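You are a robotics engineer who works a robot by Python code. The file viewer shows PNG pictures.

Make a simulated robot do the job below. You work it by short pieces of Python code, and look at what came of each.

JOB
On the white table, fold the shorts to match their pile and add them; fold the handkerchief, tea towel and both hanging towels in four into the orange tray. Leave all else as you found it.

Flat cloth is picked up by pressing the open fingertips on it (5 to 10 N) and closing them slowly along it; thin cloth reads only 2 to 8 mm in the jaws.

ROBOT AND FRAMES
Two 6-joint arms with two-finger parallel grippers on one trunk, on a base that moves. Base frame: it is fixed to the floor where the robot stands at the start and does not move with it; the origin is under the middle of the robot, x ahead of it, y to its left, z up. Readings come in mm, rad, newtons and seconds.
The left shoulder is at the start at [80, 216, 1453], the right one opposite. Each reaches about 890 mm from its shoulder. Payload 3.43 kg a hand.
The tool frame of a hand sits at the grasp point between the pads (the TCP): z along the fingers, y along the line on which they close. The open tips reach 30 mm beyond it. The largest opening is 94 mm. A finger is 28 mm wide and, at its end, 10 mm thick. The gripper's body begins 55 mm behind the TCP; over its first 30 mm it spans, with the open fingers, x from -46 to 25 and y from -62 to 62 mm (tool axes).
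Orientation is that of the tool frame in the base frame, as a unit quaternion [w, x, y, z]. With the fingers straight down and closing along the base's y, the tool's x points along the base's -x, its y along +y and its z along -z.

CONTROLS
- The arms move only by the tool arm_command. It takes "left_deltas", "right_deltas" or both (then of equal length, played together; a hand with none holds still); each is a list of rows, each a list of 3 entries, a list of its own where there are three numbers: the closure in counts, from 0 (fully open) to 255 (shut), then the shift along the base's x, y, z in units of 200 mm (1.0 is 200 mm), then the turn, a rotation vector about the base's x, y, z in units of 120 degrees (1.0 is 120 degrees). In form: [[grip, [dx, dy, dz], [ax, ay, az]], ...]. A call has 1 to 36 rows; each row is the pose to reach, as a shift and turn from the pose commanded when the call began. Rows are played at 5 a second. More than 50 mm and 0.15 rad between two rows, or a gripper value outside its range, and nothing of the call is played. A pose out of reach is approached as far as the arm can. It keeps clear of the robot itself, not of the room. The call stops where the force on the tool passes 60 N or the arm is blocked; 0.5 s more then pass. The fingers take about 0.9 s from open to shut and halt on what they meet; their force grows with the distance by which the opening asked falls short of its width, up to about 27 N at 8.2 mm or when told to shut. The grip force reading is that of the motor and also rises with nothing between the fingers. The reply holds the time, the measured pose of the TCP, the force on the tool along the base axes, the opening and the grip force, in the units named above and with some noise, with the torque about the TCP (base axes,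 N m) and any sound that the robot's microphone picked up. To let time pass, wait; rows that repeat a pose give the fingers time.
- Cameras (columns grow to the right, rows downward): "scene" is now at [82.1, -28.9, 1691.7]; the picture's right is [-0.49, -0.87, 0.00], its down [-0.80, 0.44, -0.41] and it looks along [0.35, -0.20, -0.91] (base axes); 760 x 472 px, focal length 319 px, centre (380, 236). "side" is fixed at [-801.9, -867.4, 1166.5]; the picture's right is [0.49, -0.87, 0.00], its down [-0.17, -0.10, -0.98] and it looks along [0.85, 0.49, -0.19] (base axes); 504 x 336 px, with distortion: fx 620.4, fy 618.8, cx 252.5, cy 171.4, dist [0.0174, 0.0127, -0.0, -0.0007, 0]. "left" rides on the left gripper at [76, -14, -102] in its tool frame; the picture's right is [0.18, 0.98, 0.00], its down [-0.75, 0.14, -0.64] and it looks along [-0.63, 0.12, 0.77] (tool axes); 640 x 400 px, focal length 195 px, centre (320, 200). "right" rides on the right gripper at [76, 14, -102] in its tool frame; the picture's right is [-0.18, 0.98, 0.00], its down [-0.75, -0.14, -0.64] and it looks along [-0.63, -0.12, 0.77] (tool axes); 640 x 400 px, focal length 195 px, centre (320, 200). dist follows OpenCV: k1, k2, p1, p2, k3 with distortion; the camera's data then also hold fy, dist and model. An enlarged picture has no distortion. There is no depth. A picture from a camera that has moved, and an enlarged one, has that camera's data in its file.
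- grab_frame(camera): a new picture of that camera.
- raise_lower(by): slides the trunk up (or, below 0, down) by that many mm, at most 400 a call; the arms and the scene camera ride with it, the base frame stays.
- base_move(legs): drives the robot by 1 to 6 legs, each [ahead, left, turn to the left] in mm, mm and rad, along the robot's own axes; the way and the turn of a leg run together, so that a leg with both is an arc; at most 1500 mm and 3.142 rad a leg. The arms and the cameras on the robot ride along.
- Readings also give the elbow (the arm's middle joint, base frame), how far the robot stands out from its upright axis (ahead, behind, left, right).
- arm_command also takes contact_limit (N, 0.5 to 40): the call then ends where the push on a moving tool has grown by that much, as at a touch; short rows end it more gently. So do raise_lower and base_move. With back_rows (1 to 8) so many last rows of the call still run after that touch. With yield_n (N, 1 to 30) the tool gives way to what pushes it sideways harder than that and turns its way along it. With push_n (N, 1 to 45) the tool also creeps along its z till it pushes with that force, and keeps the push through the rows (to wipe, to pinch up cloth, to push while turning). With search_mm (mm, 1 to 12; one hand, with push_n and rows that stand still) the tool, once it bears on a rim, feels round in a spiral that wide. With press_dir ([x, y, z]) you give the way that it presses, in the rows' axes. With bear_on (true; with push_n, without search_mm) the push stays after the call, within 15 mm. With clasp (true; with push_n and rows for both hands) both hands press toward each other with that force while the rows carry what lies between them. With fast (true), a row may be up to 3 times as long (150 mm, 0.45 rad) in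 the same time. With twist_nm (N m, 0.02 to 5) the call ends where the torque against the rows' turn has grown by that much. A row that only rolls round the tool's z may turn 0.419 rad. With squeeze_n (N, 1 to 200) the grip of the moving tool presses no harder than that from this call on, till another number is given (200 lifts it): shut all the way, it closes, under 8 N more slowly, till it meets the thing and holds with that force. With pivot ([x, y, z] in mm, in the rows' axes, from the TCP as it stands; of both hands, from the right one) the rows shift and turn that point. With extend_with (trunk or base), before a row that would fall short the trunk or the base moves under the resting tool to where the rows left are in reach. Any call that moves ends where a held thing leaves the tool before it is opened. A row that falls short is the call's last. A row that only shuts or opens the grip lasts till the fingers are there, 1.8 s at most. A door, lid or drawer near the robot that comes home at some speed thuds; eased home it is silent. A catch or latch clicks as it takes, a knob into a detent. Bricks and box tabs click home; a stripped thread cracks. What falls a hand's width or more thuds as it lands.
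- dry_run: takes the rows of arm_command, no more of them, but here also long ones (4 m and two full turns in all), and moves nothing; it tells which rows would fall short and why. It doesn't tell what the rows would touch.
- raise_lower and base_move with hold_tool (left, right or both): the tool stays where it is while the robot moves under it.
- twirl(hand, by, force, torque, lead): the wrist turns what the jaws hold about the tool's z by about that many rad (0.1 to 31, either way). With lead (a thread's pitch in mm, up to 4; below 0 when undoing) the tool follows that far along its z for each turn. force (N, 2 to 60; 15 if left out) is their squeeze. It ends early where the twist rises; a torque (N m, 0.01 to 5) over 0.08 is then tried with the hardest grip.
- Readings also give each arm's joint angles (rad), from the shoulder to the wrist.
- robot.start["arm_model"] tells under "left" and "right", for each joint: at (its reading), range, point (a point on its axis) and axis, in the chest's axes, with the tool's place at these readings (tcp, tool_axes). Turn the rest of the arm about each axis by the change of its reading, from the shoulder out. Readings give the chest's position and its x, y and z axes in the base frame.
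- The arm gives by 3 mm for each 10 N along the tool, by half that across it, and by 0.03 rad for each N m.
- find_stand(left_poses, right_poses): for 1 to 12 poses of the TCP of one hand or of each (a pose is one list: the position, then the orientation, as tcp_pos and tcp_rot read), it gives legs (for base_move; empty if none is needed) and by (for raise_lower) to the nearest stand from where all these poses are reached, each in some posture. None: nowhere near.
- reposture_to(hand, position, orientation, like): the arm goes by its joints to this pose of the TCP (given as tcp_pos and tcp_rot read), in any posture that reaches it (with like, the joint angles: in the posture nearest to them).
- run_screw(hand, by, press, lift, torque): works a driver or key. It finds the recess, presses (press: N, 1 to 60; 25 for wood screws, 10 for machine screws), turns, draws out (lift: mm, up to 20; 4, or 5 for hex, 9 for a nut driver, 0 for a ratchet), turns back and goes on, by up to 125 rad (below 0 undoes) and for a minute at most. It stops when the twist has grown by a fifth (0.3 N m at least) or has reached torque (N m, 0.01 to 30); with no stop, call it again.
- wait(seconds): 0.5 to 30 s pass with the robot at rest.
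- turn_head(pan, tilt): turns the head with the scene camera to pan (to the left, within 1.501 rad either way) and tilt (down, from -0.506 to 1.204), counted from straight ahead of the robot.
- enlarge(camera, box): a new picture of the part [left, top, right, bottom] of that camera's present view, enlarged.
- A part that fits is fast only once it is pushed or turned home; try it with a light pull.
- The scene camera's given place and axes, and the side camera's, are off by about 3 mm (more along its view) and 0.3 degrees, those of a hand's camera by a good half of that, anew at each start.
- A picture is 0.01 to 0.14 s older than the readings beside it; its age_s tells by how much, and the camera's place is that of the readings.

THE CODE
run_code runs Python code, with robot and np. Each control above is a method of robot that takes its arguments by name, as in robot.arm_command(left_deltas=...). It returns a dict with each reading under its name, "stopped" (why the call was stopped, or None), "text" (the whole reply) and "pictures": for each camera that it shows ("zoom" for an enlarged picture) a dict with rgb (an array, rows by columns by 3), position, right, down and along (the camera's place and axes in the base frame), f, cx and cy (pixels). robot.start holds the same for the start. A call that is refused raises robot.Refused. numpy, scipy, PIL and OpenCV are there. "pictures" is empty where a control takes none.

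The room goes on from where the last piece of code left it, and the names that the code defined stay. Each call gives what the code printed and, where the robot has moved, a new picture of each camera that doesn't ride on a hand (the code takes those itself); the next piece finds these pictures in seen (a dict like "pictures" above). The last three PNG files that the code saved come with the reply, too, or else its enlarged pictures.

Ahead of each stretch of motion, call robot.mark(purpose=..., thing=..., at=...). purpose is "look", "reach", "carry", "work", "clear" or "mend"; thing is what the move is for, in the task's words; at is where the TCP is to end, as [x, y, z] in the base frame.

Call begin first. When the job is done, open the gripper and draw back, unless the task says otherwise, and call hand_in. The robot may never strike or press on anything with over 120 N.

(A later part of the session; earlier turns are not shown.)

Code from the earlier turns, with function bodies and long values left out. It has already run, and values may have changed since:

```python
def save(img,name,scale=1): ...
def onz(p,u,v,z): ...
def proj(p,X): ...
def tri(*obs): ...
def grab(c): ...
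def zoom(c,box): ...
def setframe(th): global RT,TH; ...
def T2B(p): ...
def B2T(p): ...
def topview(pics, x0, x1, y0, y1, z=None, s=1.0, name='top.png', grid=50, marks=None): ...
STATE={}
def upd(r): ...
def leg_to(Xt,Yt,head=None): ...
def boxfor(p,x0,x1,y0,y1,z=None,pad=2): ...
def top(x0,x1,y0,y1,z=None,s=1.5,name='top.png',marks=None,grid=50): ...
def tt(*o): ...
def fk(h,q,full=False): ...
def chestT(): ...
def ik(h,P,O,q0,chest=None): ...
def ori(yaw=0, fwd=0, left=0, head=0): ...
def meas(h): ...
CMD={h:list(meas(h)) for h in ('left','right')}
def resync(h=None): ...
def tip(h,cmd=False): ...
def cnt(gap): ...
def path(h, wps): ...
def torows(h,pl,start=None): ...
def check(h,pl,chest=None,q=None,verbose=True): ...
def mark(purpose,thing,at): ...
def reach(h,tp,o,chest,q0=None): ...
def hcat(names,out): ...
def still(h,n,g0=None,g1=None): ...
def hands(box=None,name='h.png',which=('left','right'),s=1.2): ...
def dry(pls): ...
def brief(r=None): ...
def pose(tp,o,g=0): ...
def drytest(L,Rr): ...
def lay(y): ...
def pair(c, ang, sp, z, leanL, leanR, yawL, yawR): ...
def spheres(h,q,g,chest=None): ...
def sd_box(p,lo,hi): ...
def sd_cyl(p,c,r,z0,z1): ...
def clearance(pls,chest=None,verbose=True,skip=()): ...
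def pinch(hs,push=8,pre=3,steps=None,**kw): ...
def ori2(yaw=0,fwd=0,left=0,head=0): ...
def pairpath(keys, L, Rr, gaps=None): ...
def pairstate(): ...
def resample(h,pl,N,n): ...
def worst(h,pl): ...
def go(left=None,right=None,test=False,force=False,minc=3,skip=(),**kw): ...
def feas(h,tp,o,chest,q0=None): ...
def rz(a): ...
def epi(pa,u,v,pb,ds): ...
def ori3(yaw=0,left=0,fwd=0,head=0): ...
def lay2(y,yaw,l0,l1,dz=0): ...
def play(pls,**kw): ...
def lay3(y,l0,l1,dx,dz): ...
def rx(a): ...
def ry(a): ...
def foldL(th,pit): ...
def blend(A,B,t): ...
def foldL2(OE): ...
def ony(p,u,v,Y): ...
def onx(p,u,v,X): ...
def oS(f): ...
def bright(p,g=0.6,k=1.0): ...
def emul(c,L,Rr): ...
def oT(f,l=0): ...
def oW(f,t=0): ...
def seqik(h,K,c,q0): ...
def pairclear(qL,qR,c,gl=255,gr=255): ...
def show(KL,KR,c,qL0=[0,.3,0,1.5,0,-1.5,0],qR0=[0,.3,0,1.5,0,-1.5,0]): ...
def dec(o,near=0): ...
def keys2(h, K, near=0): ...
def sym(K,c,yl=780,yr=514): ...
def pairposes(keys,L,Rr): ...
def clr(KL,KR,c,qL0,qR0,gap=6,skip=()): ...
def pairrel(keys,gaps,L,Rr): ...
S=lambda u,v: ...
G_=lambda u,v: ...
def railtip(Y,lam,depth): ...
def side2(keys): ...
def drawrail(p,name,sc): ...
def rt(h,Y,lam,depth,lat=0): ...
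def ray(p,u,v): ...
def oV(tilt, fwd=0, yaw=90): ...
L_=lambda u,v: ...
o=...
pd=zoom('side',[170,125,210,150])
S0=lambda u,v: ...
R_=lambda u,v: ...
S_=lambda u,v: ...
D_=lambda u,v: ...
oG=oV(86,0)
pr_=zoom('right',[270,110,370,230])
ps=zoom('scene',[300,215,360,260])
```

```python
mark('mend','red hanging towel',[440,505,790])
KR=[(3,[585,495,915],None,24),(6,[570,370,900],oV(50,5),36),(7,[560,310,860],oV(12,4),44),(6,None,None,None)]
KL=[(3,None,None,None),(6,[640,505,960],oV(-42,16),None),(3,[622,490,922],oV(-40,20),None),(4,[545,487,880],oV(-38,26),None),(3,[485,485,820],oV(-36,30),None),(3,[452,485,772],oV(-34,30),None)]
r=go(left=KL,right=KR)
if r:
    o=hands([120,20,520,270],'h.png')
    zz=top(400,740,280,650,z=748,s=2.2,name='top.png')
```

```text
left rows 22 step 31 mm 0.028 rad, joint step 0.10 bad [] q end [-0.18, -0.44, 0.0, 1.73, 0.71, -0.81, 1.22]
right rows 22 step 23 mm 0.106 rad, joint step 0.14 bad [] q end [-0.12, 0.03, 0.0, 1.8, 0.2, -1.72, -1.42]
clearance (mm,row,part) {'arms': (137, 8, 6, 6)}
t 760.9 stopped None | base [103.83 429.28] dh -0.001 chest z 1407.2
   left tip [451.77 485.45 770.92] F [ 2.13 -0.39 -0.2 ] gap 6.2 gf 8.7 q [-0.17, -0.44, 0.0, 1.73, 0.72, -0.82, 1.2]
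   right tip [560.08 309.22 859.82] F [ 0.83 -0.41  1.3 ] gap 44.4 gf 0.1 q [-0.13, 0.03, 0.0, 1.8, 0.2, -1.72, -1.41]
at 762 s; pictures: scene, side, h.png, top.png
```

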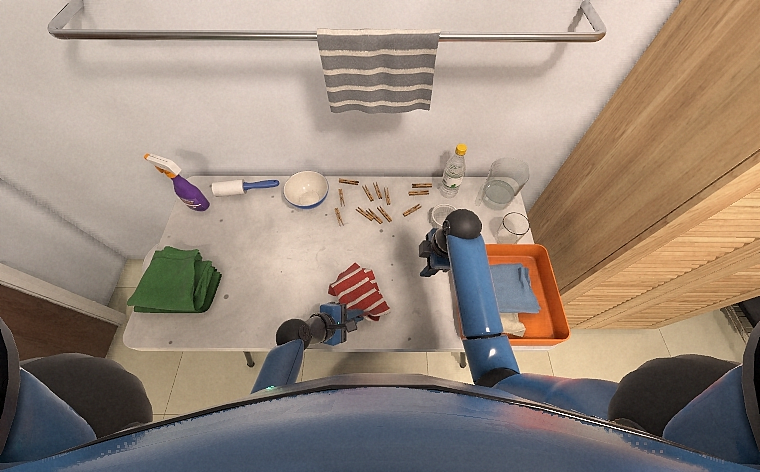

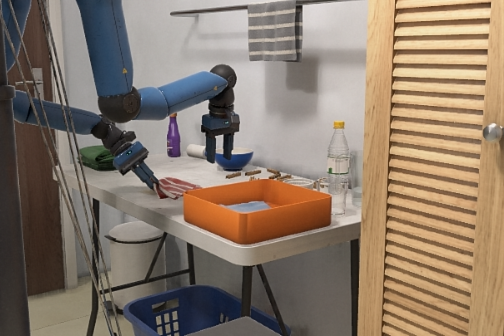

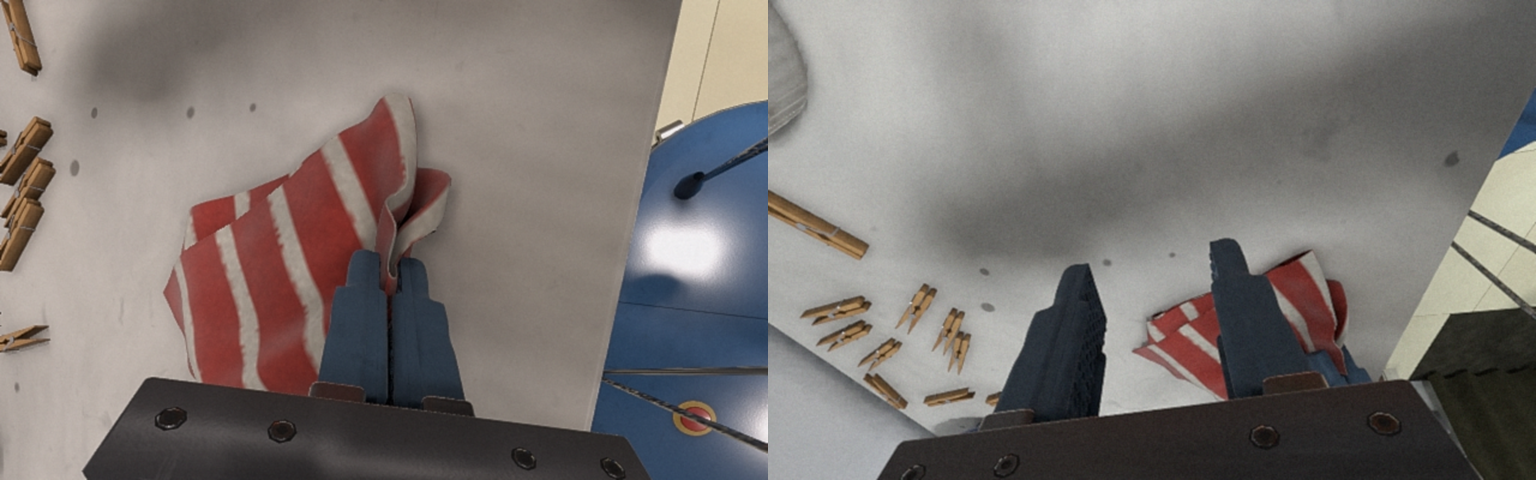

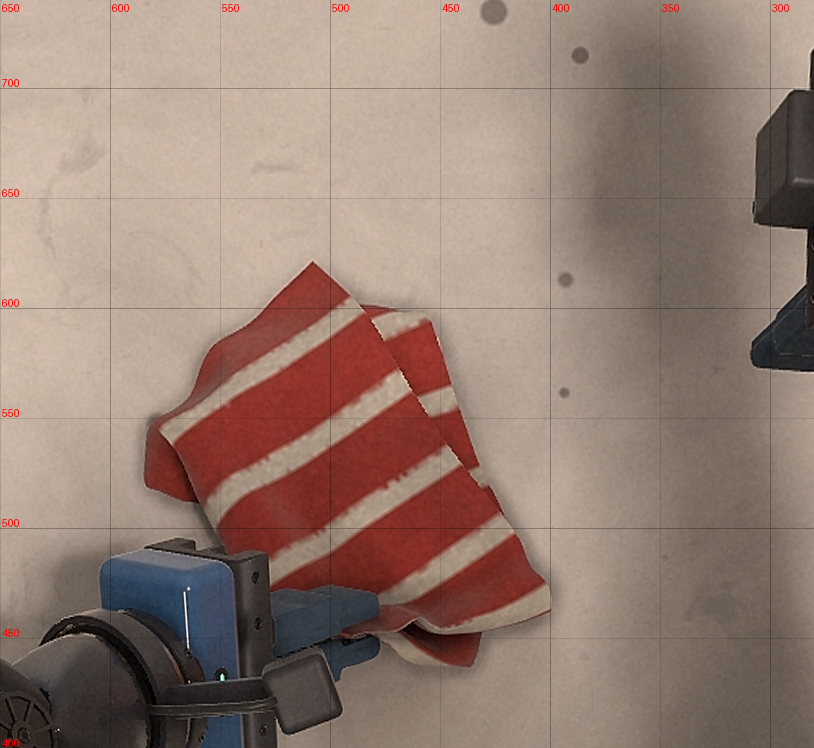

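```python
mark('mend','red hanging towel',[570,454,773])
oP=ori2(90,0,0,17)
KR=[(5,[566,420,810],ori2(95,1,3,5),44),(3,[570,452,772],oP,44)]
r=go(right=KR)
pr_=zoom('right',[200,60,440,250]); save(bright(pr_,0.7),'r.png',1.6)
topview([pr_],510,640,410,520,z=746,s=5,name='t.png',grid=10)
```

```text
right rows 8 step 30 mm 0.047 rad, joint step 0.09 bad [] q end [-0.55, 0.29, 0.0, 1.19, 0.0, -1.49, -1.32]
clearance (mm,row,part) {'arms': (63, 7, 3, 3)}
t 764.0 stopped None | base [103.83 429.28] dh -0.001 chest z 1407.2
   left tip [452.06 485.79 771.12] F [1.98 0.2  0.4 ] gap 6.2 gf 9.4 q [-0.17, -0.44, 0.0, 1.73, 0.72, -0.82, 1.2]
   right tip [569.74 452.39 772.2 ] F [ 1.16  1.37 -0.2 ] gap 44.4 gf 0.1 q [-0.55, 0.3, 0.0, 1.19, 0.0, -1.49, -1.32]
at 764 s; pictures: scene, side, r.png, t.png
```

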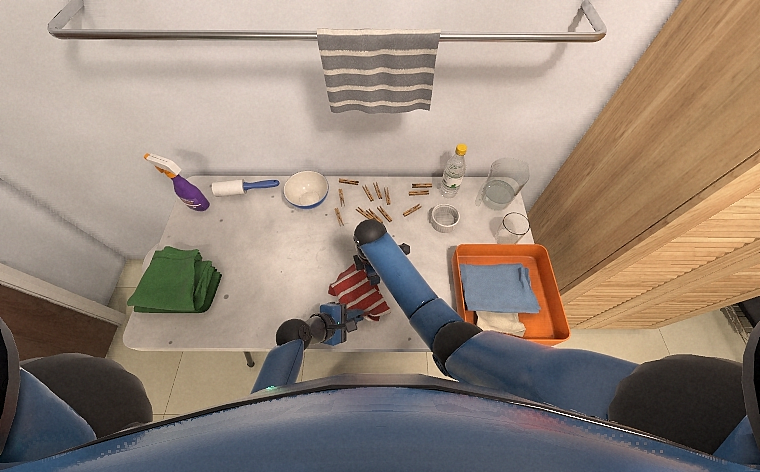

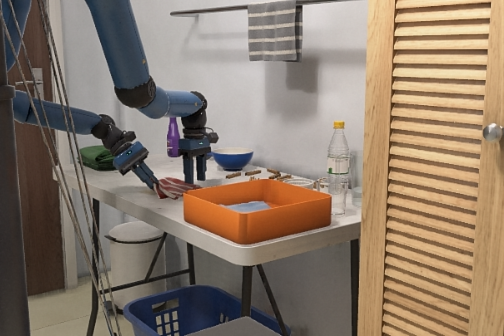

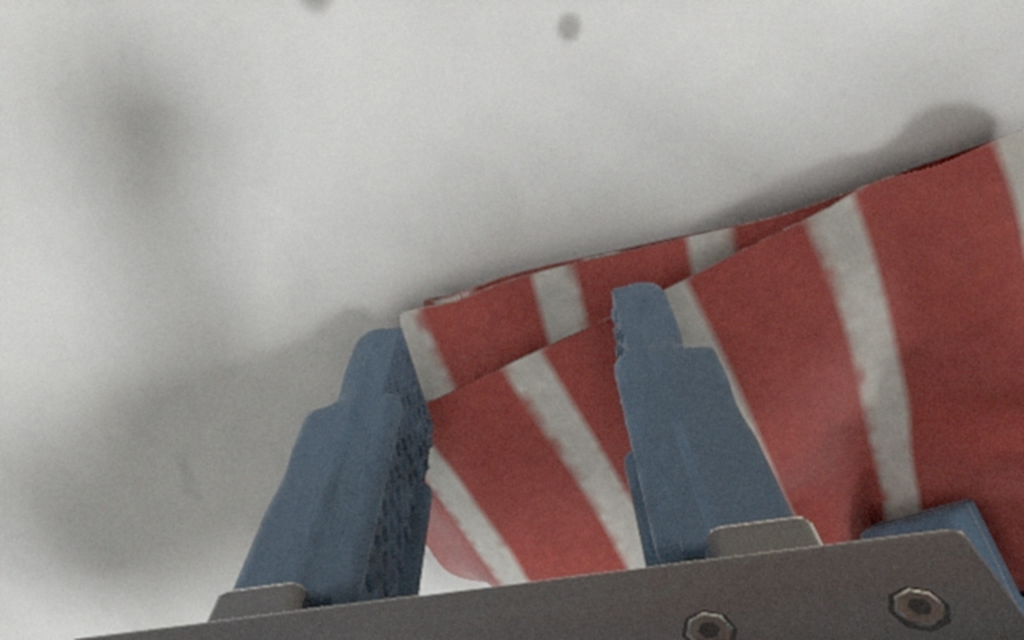

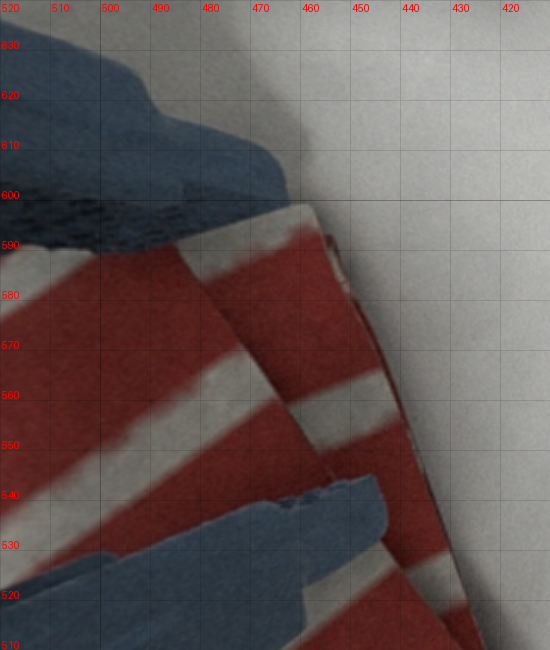

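```python
ps=zoom('scene',[315,255,375,305]); save(bright(ps,0.8),'s.png',1.5)
pd=zoom('side',[150,165,210,205]); save(bright(pd,0.7),'d.png',2)
pl_=zoom('left',[120,60,400,280]); save(bright(pl_,0.7),'l.png',1.5)
```

```text
at 764 s; pictures: s.png, d.png, l.png
```

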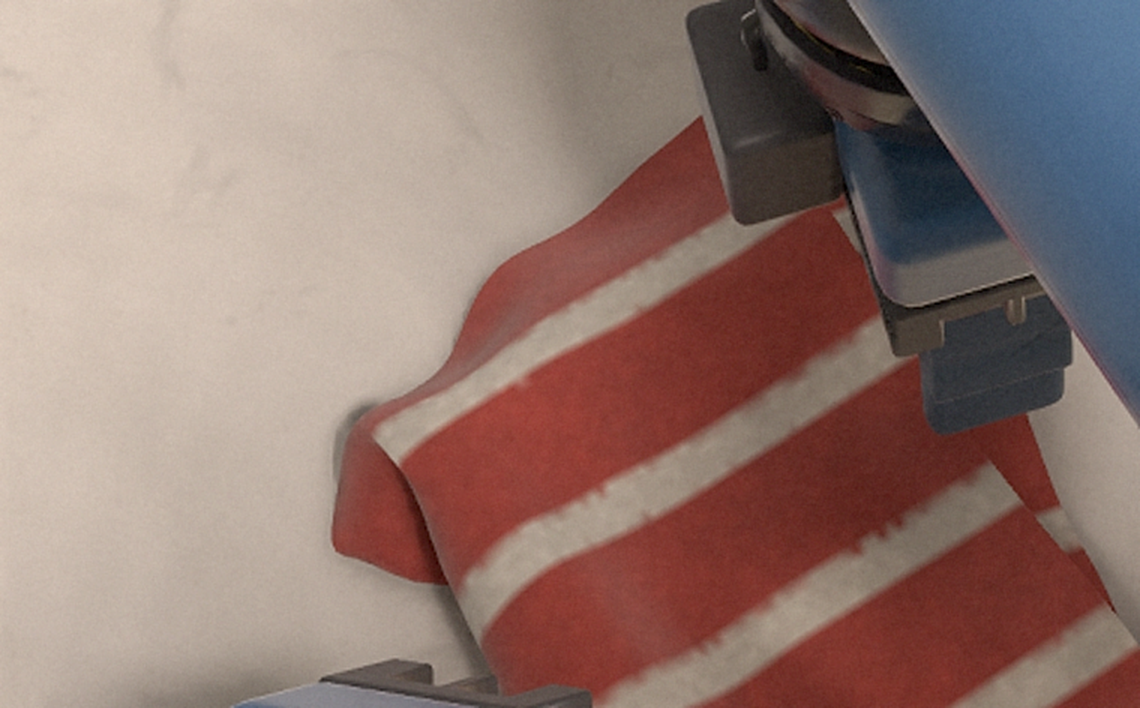

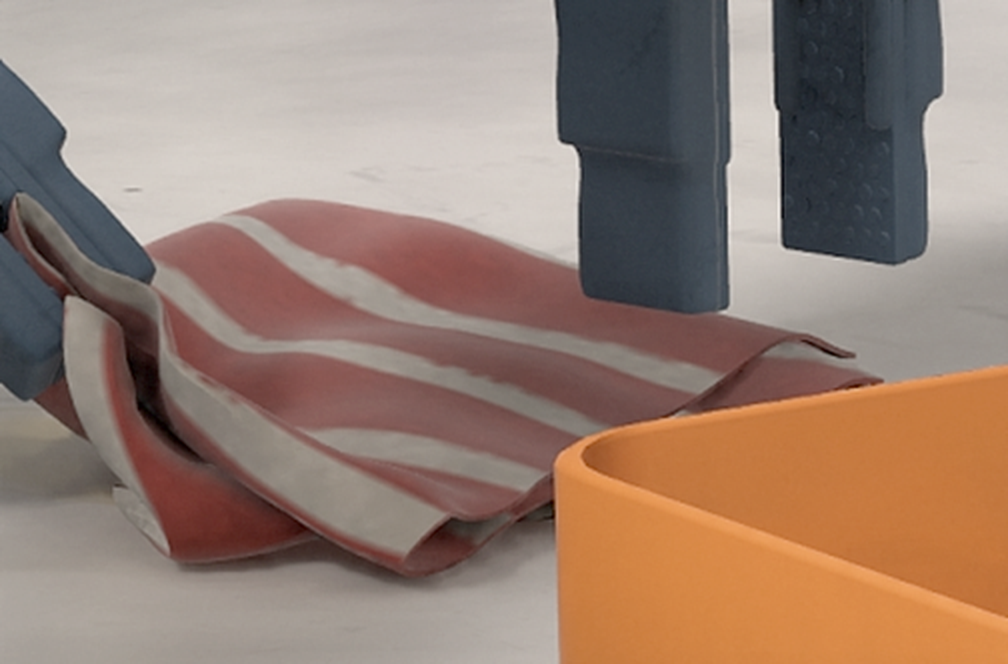

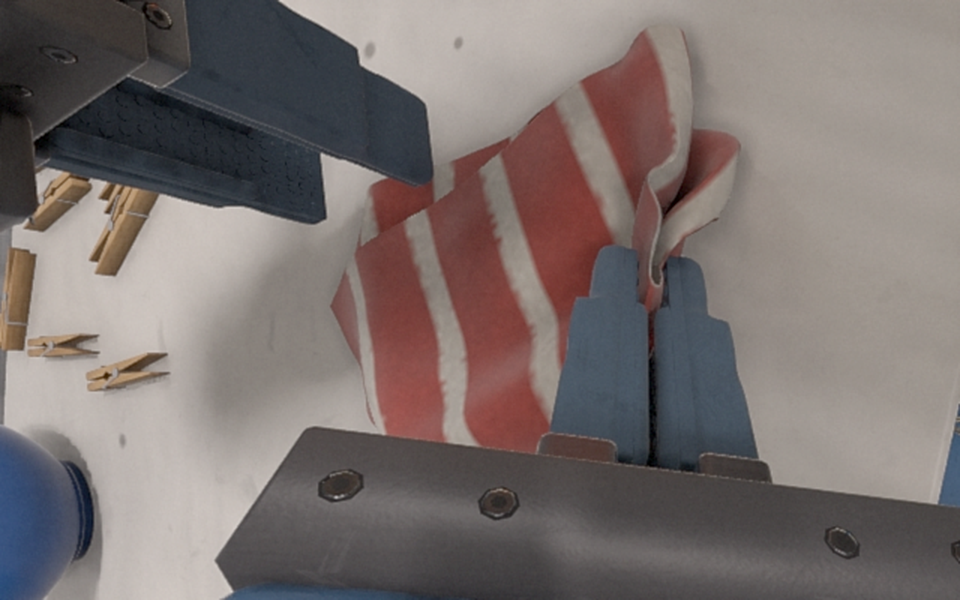

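```python
oP=ori2(90,-4,0,-5); PC=np.array([601,509.5])
mark('mend','red hanging towel',[603,509,773])
r=go(right=[(4,[598,503,778],oP,48),(4,[*PC,747],oP,48)])
if r:
    pr_=zoom('right',[200,80,440,260]); save(bright(pr_,0.7),'l.png',1.3)
    r=pinch(['right'],push=8,pre=3,steps=[38,28,18],press_dir=[0,0,-1])
    pr_=zoom('right',[200,80,440,260]); save(bright(pr_,0.7),'r.png',1.3); hcat(['l.png','r.png'],'h.png')
```

```text
right rows 8 step 21 mm 0.098 rad, joint step 0.11 bad [] q end [-0.59, 0.63, 0.0, 0.56, 0.05, -1.24, -0.91]
clearance (mm,row,part) {'arms': (60, 0, 3, 3)}
t 766.0 stopped None | base [103.83 429.28] dh -0.001 chest z 1407.3
   left tip [452.01 485.66 771.22] F [2.01 0.64 0.5 ] gap 6.2 gf 9.3 q [-0.17, -0.44, 0.0, 1.73, 0.72, -0.82, 1.2]
   right tip [601.58 509.29 747.28] F [-0.21 -1.29  1.7 ] gap 47.5 gf 0.7 q [-0.59, 0.64, 0.0, 0.54, 0.05, -1.23, -0.92]
t 773.4 stopped None | base [103.83 429.28] dh -0.001 chest z 1407.3
   left tip [452.42 485.52 771.53] F [ 5.16  0.91 -0.3 ] gap 6.2 gf 9.5 q [-0.17, -0.44, 0.0, 1.73, 0.72, -0.82, 1.2]
   right tip [601.18 510.58 742.59] F [-3.77 -0.09  8.2 ] gap 8.9 gf 5.7 q [-0.59, 0.69, 0.0, 0.42, 0.05, -1.17, -0.92]
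at 773 s; pictures: scene, side, h.png
```

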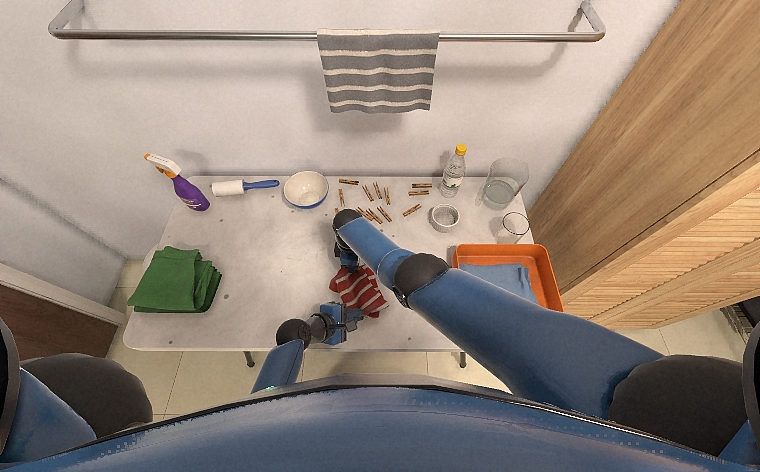

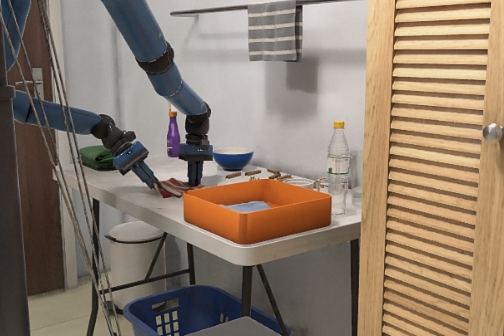

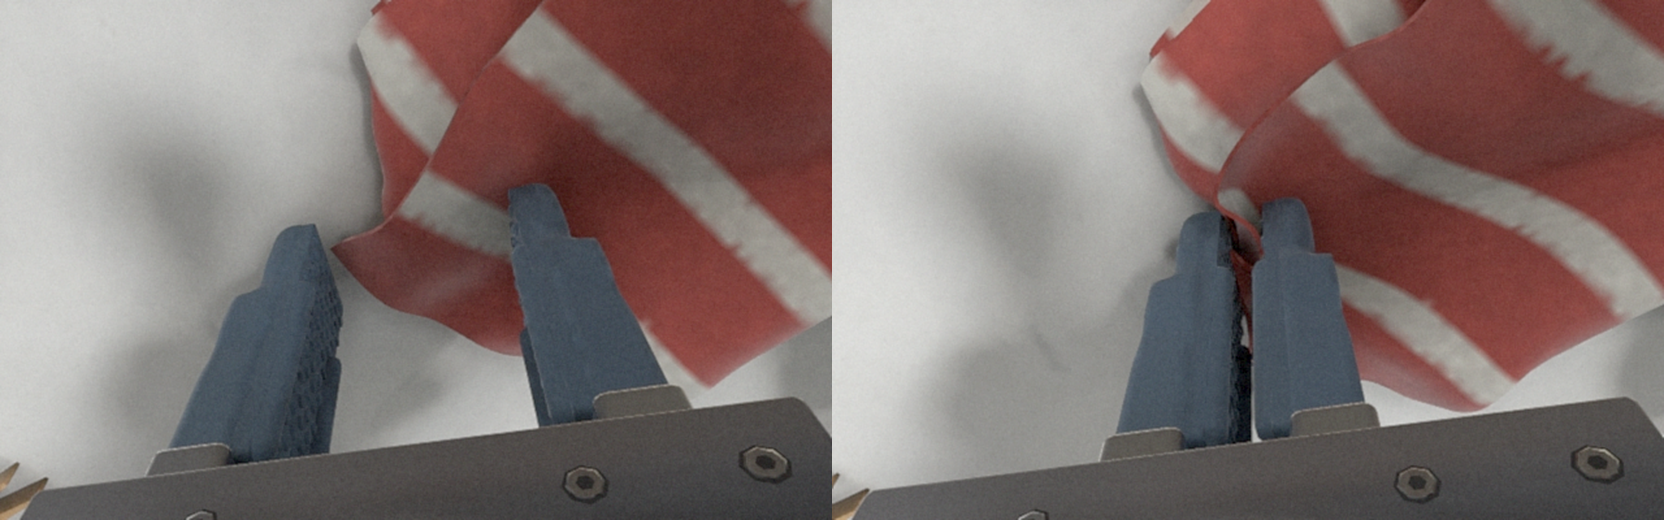

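```python
mark('mend','red hanging towel',[625,420,1150])
a=tip('left'); oL=CMD['left'][1]; b=tip('right')
r=go(left=[(3,a-4*oL[:,2],None,30),(3,a-45*oL[:,2],None,40)],right=[(3,b,None,None),(3,b+[-8,0,22],ori2(90,0,0,-5),None)])
print(STATE['right_finger_gap'],STATE['right_finger_force'])
pr_=zoom('right',[200,80,440,260]); save(bright(pr_,0.7),'r.png',1.3)
```

```text
left rows 6 step 19 mm 0.000 rad, joint step 0.06 bad [] q end [-0.03, -0.52, 0.0, 1.88, 0.73, -0.96, 1.13]
right rows 6 step 12 mm 0.026 rad, joint step 0.15 bad [] q end [-0.62, 0.49, 0.0, 0.86, 0.0, -1.35, -0.86]
clearance (mm,row,part) {'arms': (76, 0, 3, 3)}
t 775.6 stopped None | base [103.83 429.28] dh -0.001 chest z 1407.2
   left tip [434.07 509.88 804.51] F [ 1.33  1.22 -1.8 ] gap 40.3 gf 0.0 q [-0.04, -0.52, 0.0, 1.89, 0.73, -0.96, 1.14]
   right tip [592.56 509.31 761.8 ] F [-0.09 -0.8   0.2 ] gap 2.6 gf 18.4 q [-0.62, 0.49, 0.0, 0.86, 0.0, -1.34, -0.87]
2.6 18.4
at 776 s; pictures: scene, side, r.png
```

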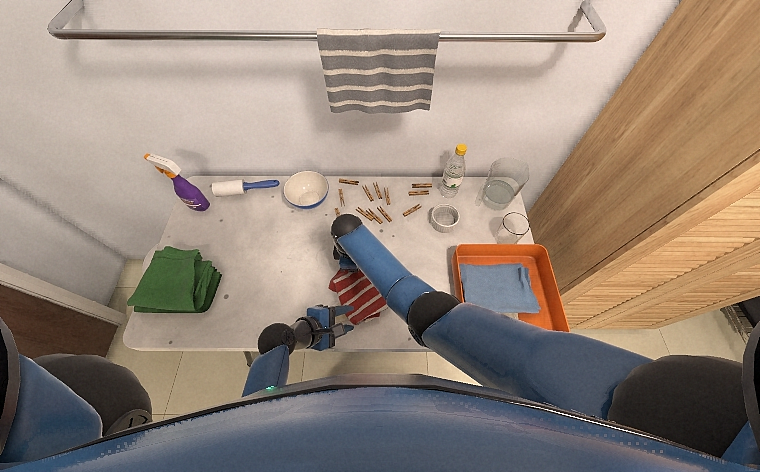

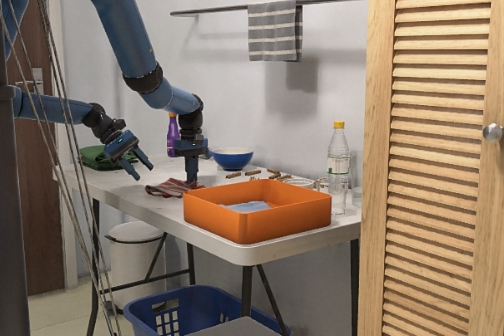

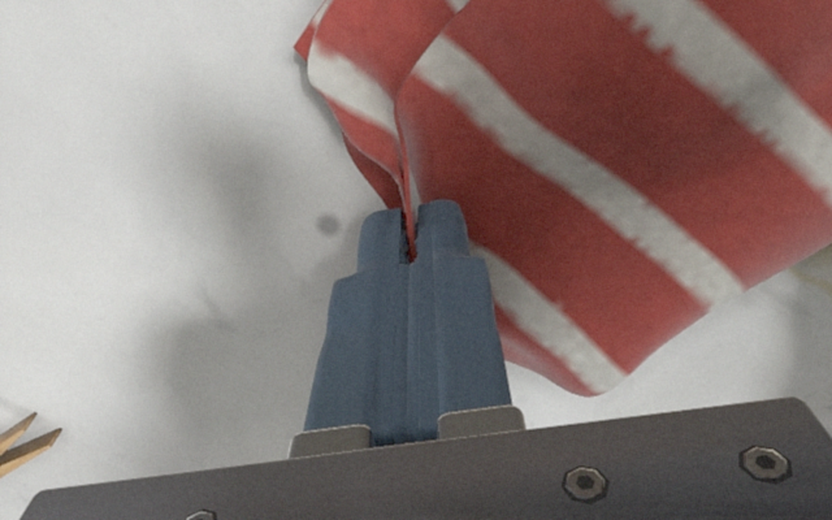

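```python
KR=[(5,[575,480,870],ori2(90,10,0,-3),None),(5,[590,440,990],ori2(90,26,0),None),(5,[640,420,1120],ori2(90,44,0),None)]
KL=[(5,[470,590,860],ori3(60,-40,24),40),(10,[590,610,930],ori3(-50,-50,10),50)]
r=go(left=KL,right=KR)
if r:
    o=hands(None,'h.png')
    pd=zoom('side',[130,20,300,200]); save(bright(pd,0.8),'d.png',2)
    ps=zoom('scene',[290,170,460,320]); save(bright(ps,0.8),'s.png',1.4)
```

```text
left rows 19 step 20 mm 0.139 rad, joint step 0.16 bad [] q end [0.36, 0.14, 0.0, 1.62, 0.91, -1.86, -1.08]
right rows 19 step 22 mm 0.050 rad, joint step 0.16 bad [] q end [-0.6, 0.26, 0.0, 2.2, -0.41, -1.77, -1.2]
clearance (mm,row,part) {'arms': (60, 2, 5, 3)}
t 780.2 stopped None | base [103.83 429.28] dh -0.001 chest z 1407.2
   left tip [590.4  610.2  929.81] F [ 0.51 -1.19 -1.7 ] gap 50.4 gf 0.0 q [0.36, 0.14, 0.0, 1.62, 0.91, -1.86, -1.08]
   right tip [ 640.18  420.33 1120.17] F [ 0.58 -0.08 -2.3 ] gap 2.6 gf 18.2 q [-0.61, 0.26, 0.0, 2.2, -0.42, -1.77, -1.19]
at 782 s; pictures: scene, side, h.png, d.png, s.png
```

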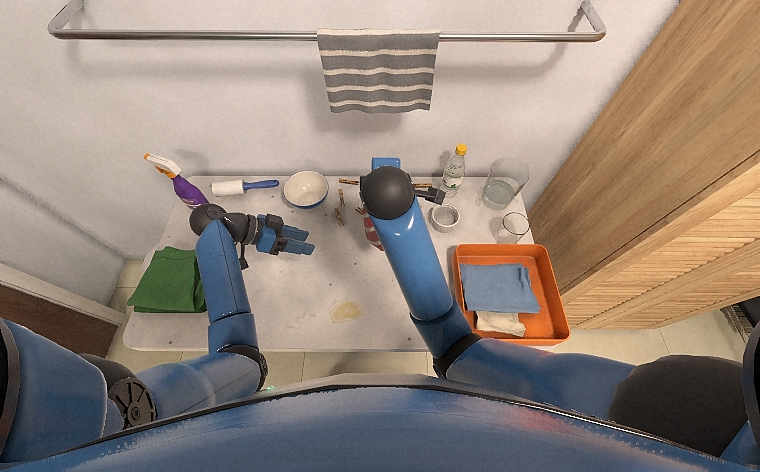

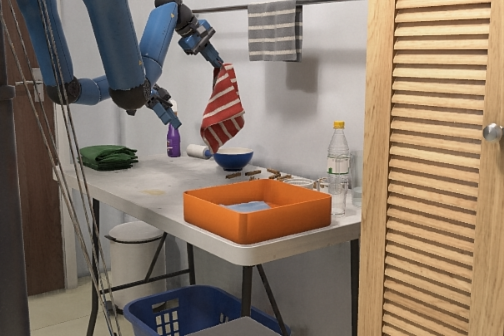

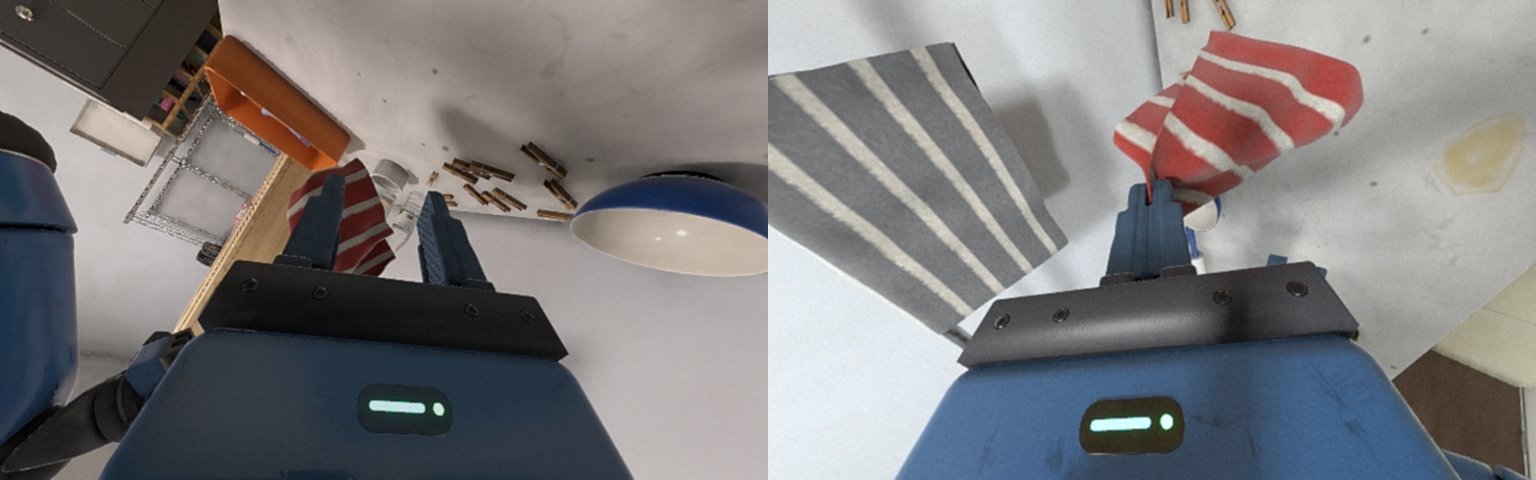

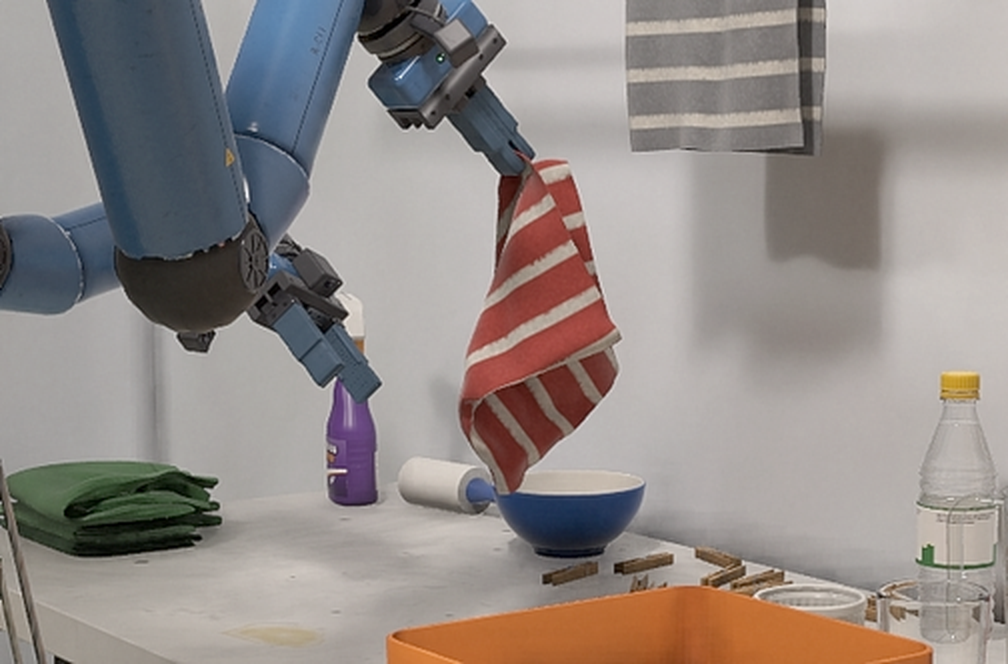

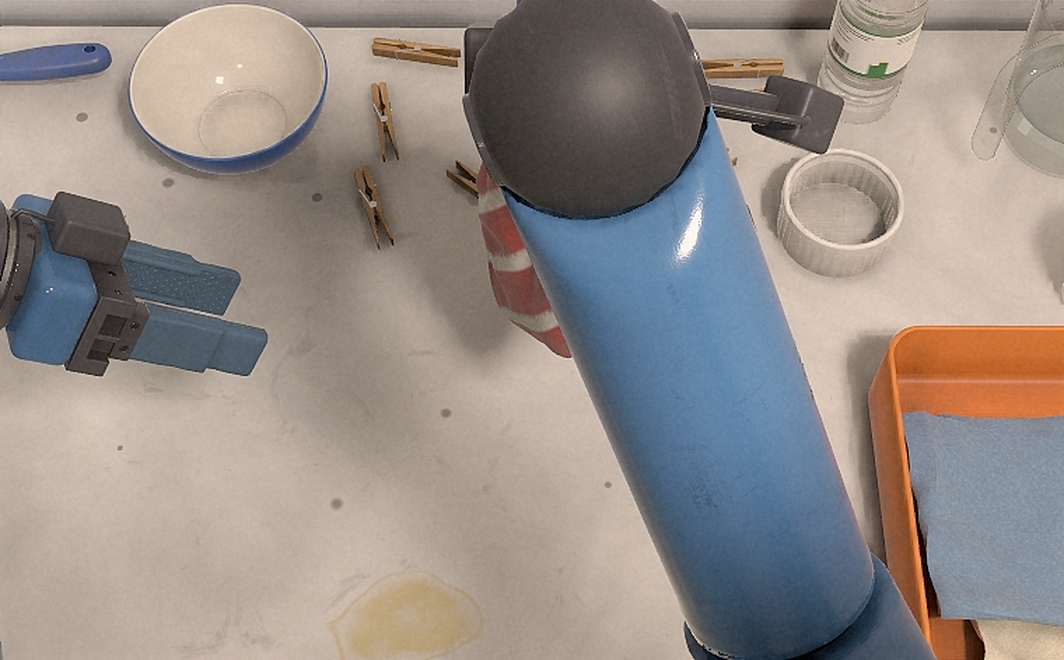

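```python
pl_=zoom('left',[220,115,360,250]); save(bright(pl_,0.6),'l.png',1.6)
pd=zoom('side',[190,55,260,162]); save(bright(pd,0.7),'d.png',2.4)
pr_=zoom('right',[270,10,520,210]); save(bright(pr_,0.8),'r.png',1.5)
```

```text
at 784 s; pictures: l.png, d.png, r.png
```

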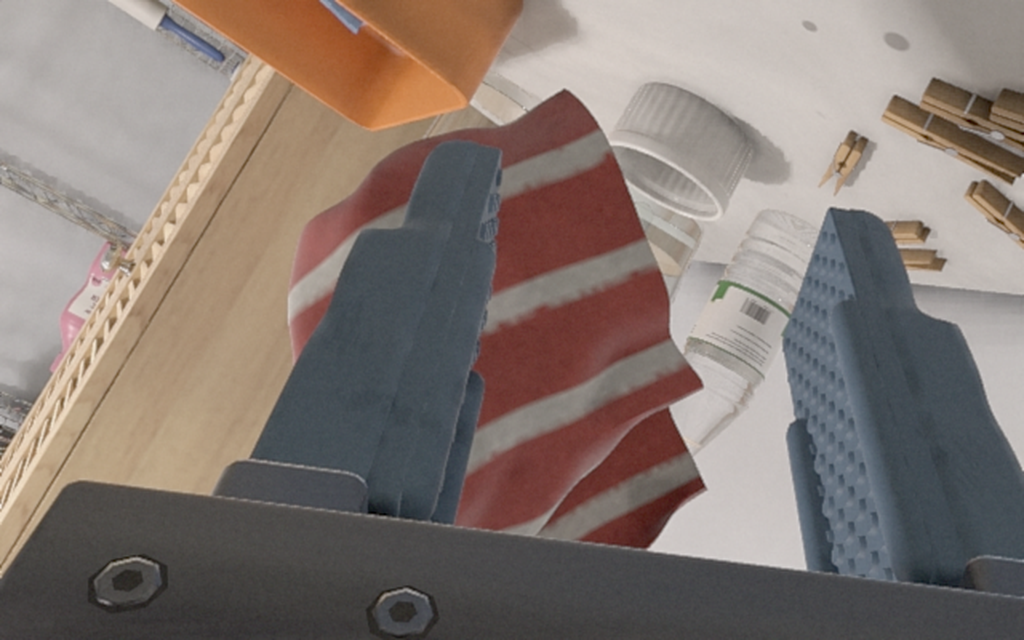

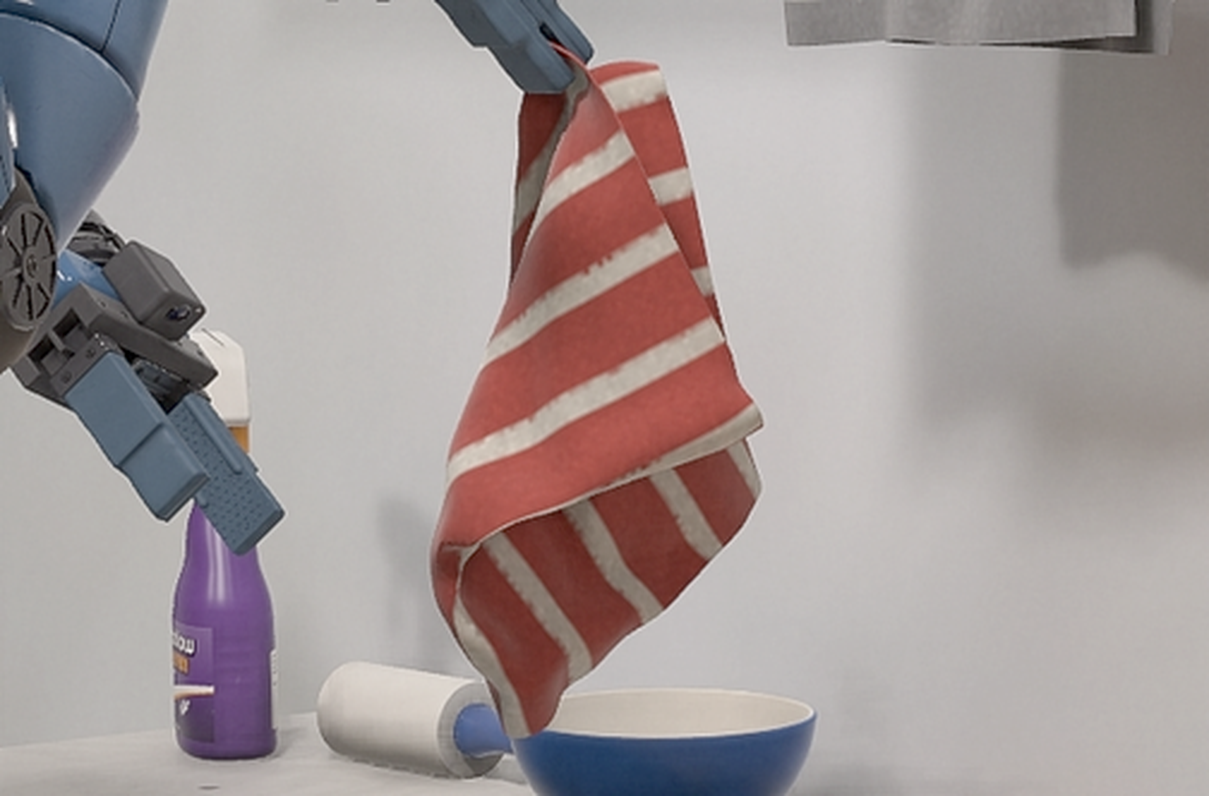

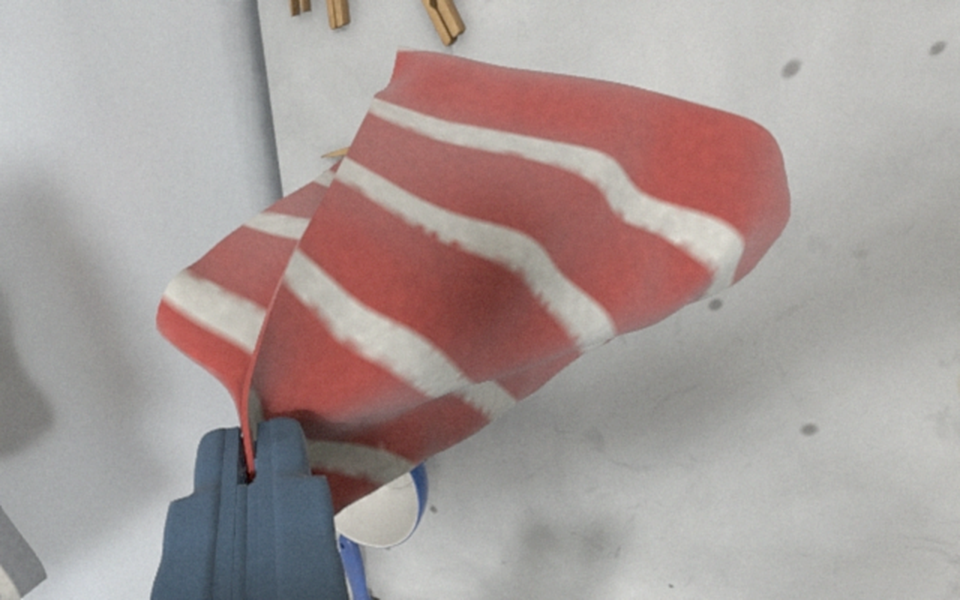

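```python
mark('mend','red hanging towel',[440,315,790])
KR=[(4,[670,500,1075],ori2(90,40,0,10),None),(3,[645,490,1030],ori2(90,36,0,18),None),(5,[555,415,930],ori2(90,32,0,25),None),(4,[485,350,830],ori2(90,32,0,28),None),(3,[452,320,765],ori2(90,32,0,28),None)]
KL=[(5,[560,700,920],ori3(-55,-25,8),48),(9,[580,690,860],ori3(-70,-4,3),46),(5,None,None,None)]
r=go(left=KL,right=KR)
if r:
    o=hands([120,20,520,270],'h.png')
    zz=top(390,760,240,640,z=748,s=2.2,name='top.png')
```

```text
left rows 19 step 25 mm 0.089 rad, joint step 0.09 bad [] q end [0.15, 0.1, 0.0, 1.72, 0.08, -1.78, -1.36]
right rows 19 step 36 mm 0.052 rad, joint step 0.10 bad [] q end [-0.27, -0.49, 0.0, 1.84, 0.16, -0.81, -1.86]
clearance (mm,row,part) {'arms': (175, 5, 3, 3)}
t 788.6 stopped None | base [103.83 429.28] dh -0.001 chest z 1407.2
   left tip [579.86 690.39 860.02] F [-0.37  0.6   0.7 ] gap 47.5 gf 0.1 q [0.16, 0.09, 0.0, 1.73, 0.08, -1.78, -1.36]
   right tip [452.36 319.86 764.34] F [2.95 1.48 0.1 ] gap 2.6 gf 18.4 q [-0.27, -0.48, 0.0, 1.83, 0.16, -0.8, -1.87]
at 789 s; pictures: scene, side, h.png, top.png
```

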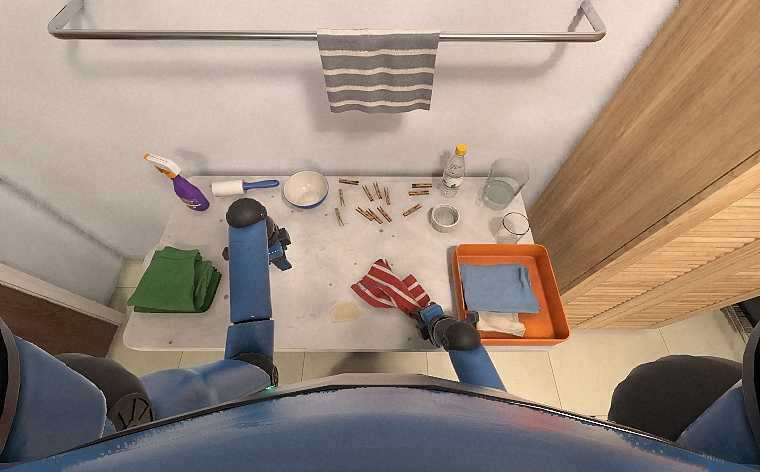

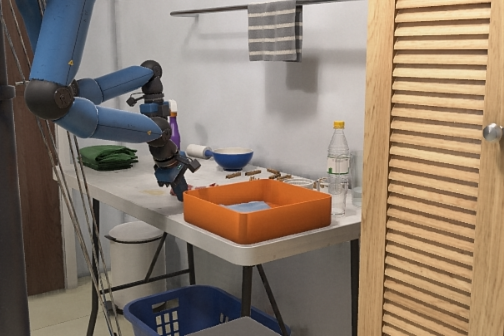

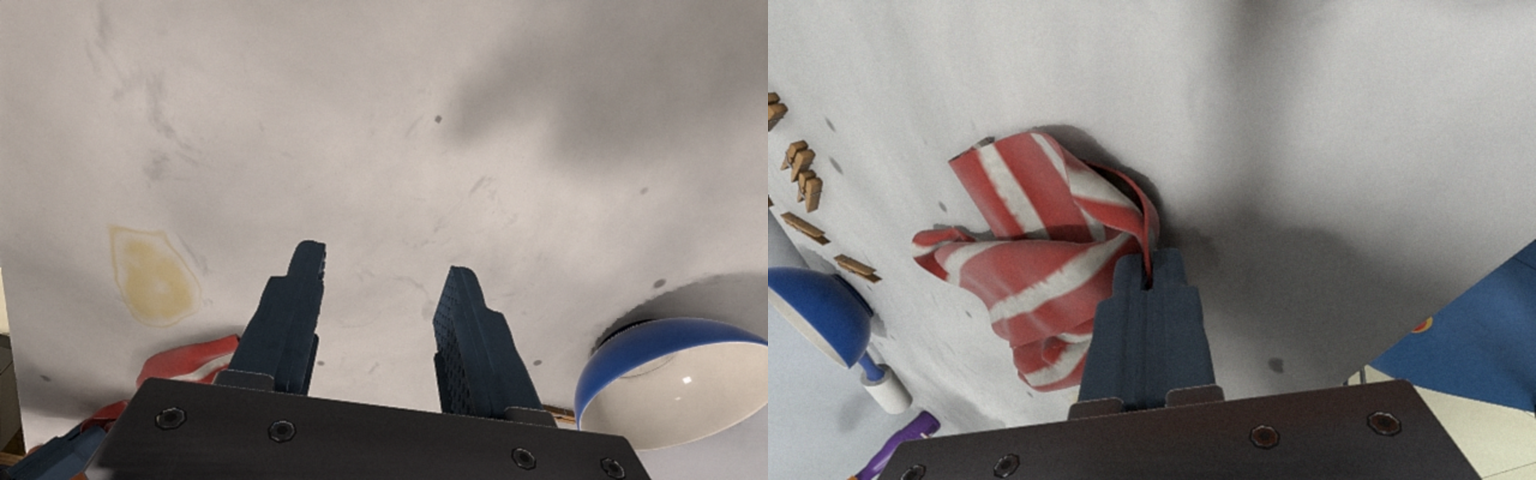

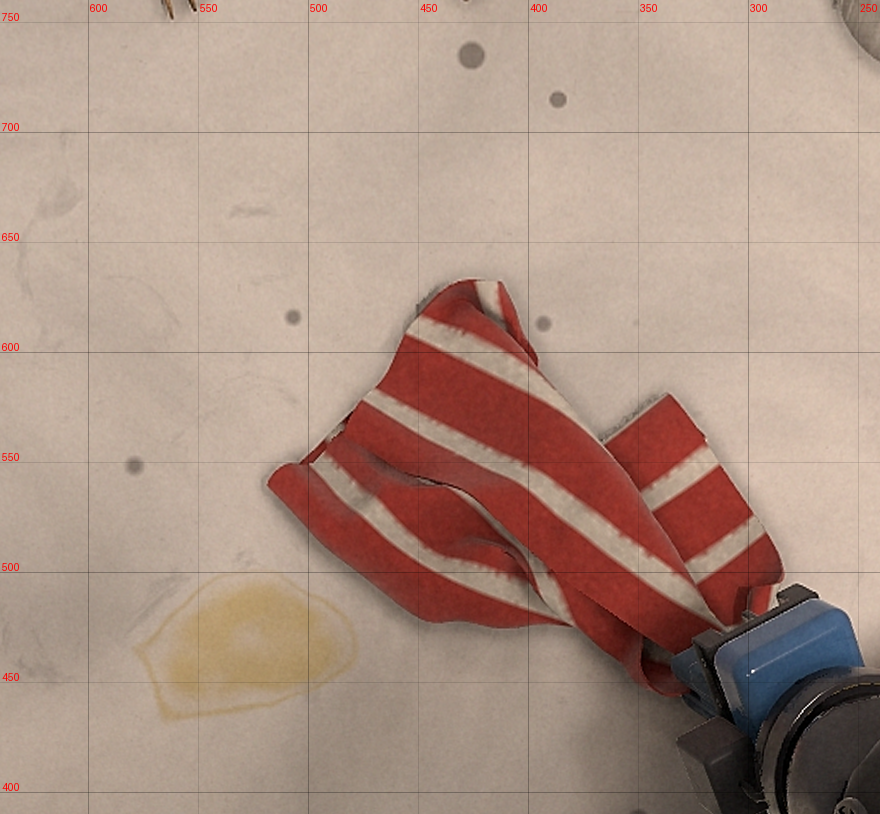

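```python
ps=zoom('scene',[345,270,400,312]); save(bright(ps,0.8),'s.png',1.5)
pl_=zoom('left',[100,255,230,345]); save(bright(pl_,0.7),'l.png',1.3)
pr_=zoom('right',[100,90,380,340]); save(bright(pr_,0.7),'r.png',1.6)
```

```text
at 789 s; pictures: s.png, l.png, r.png
```

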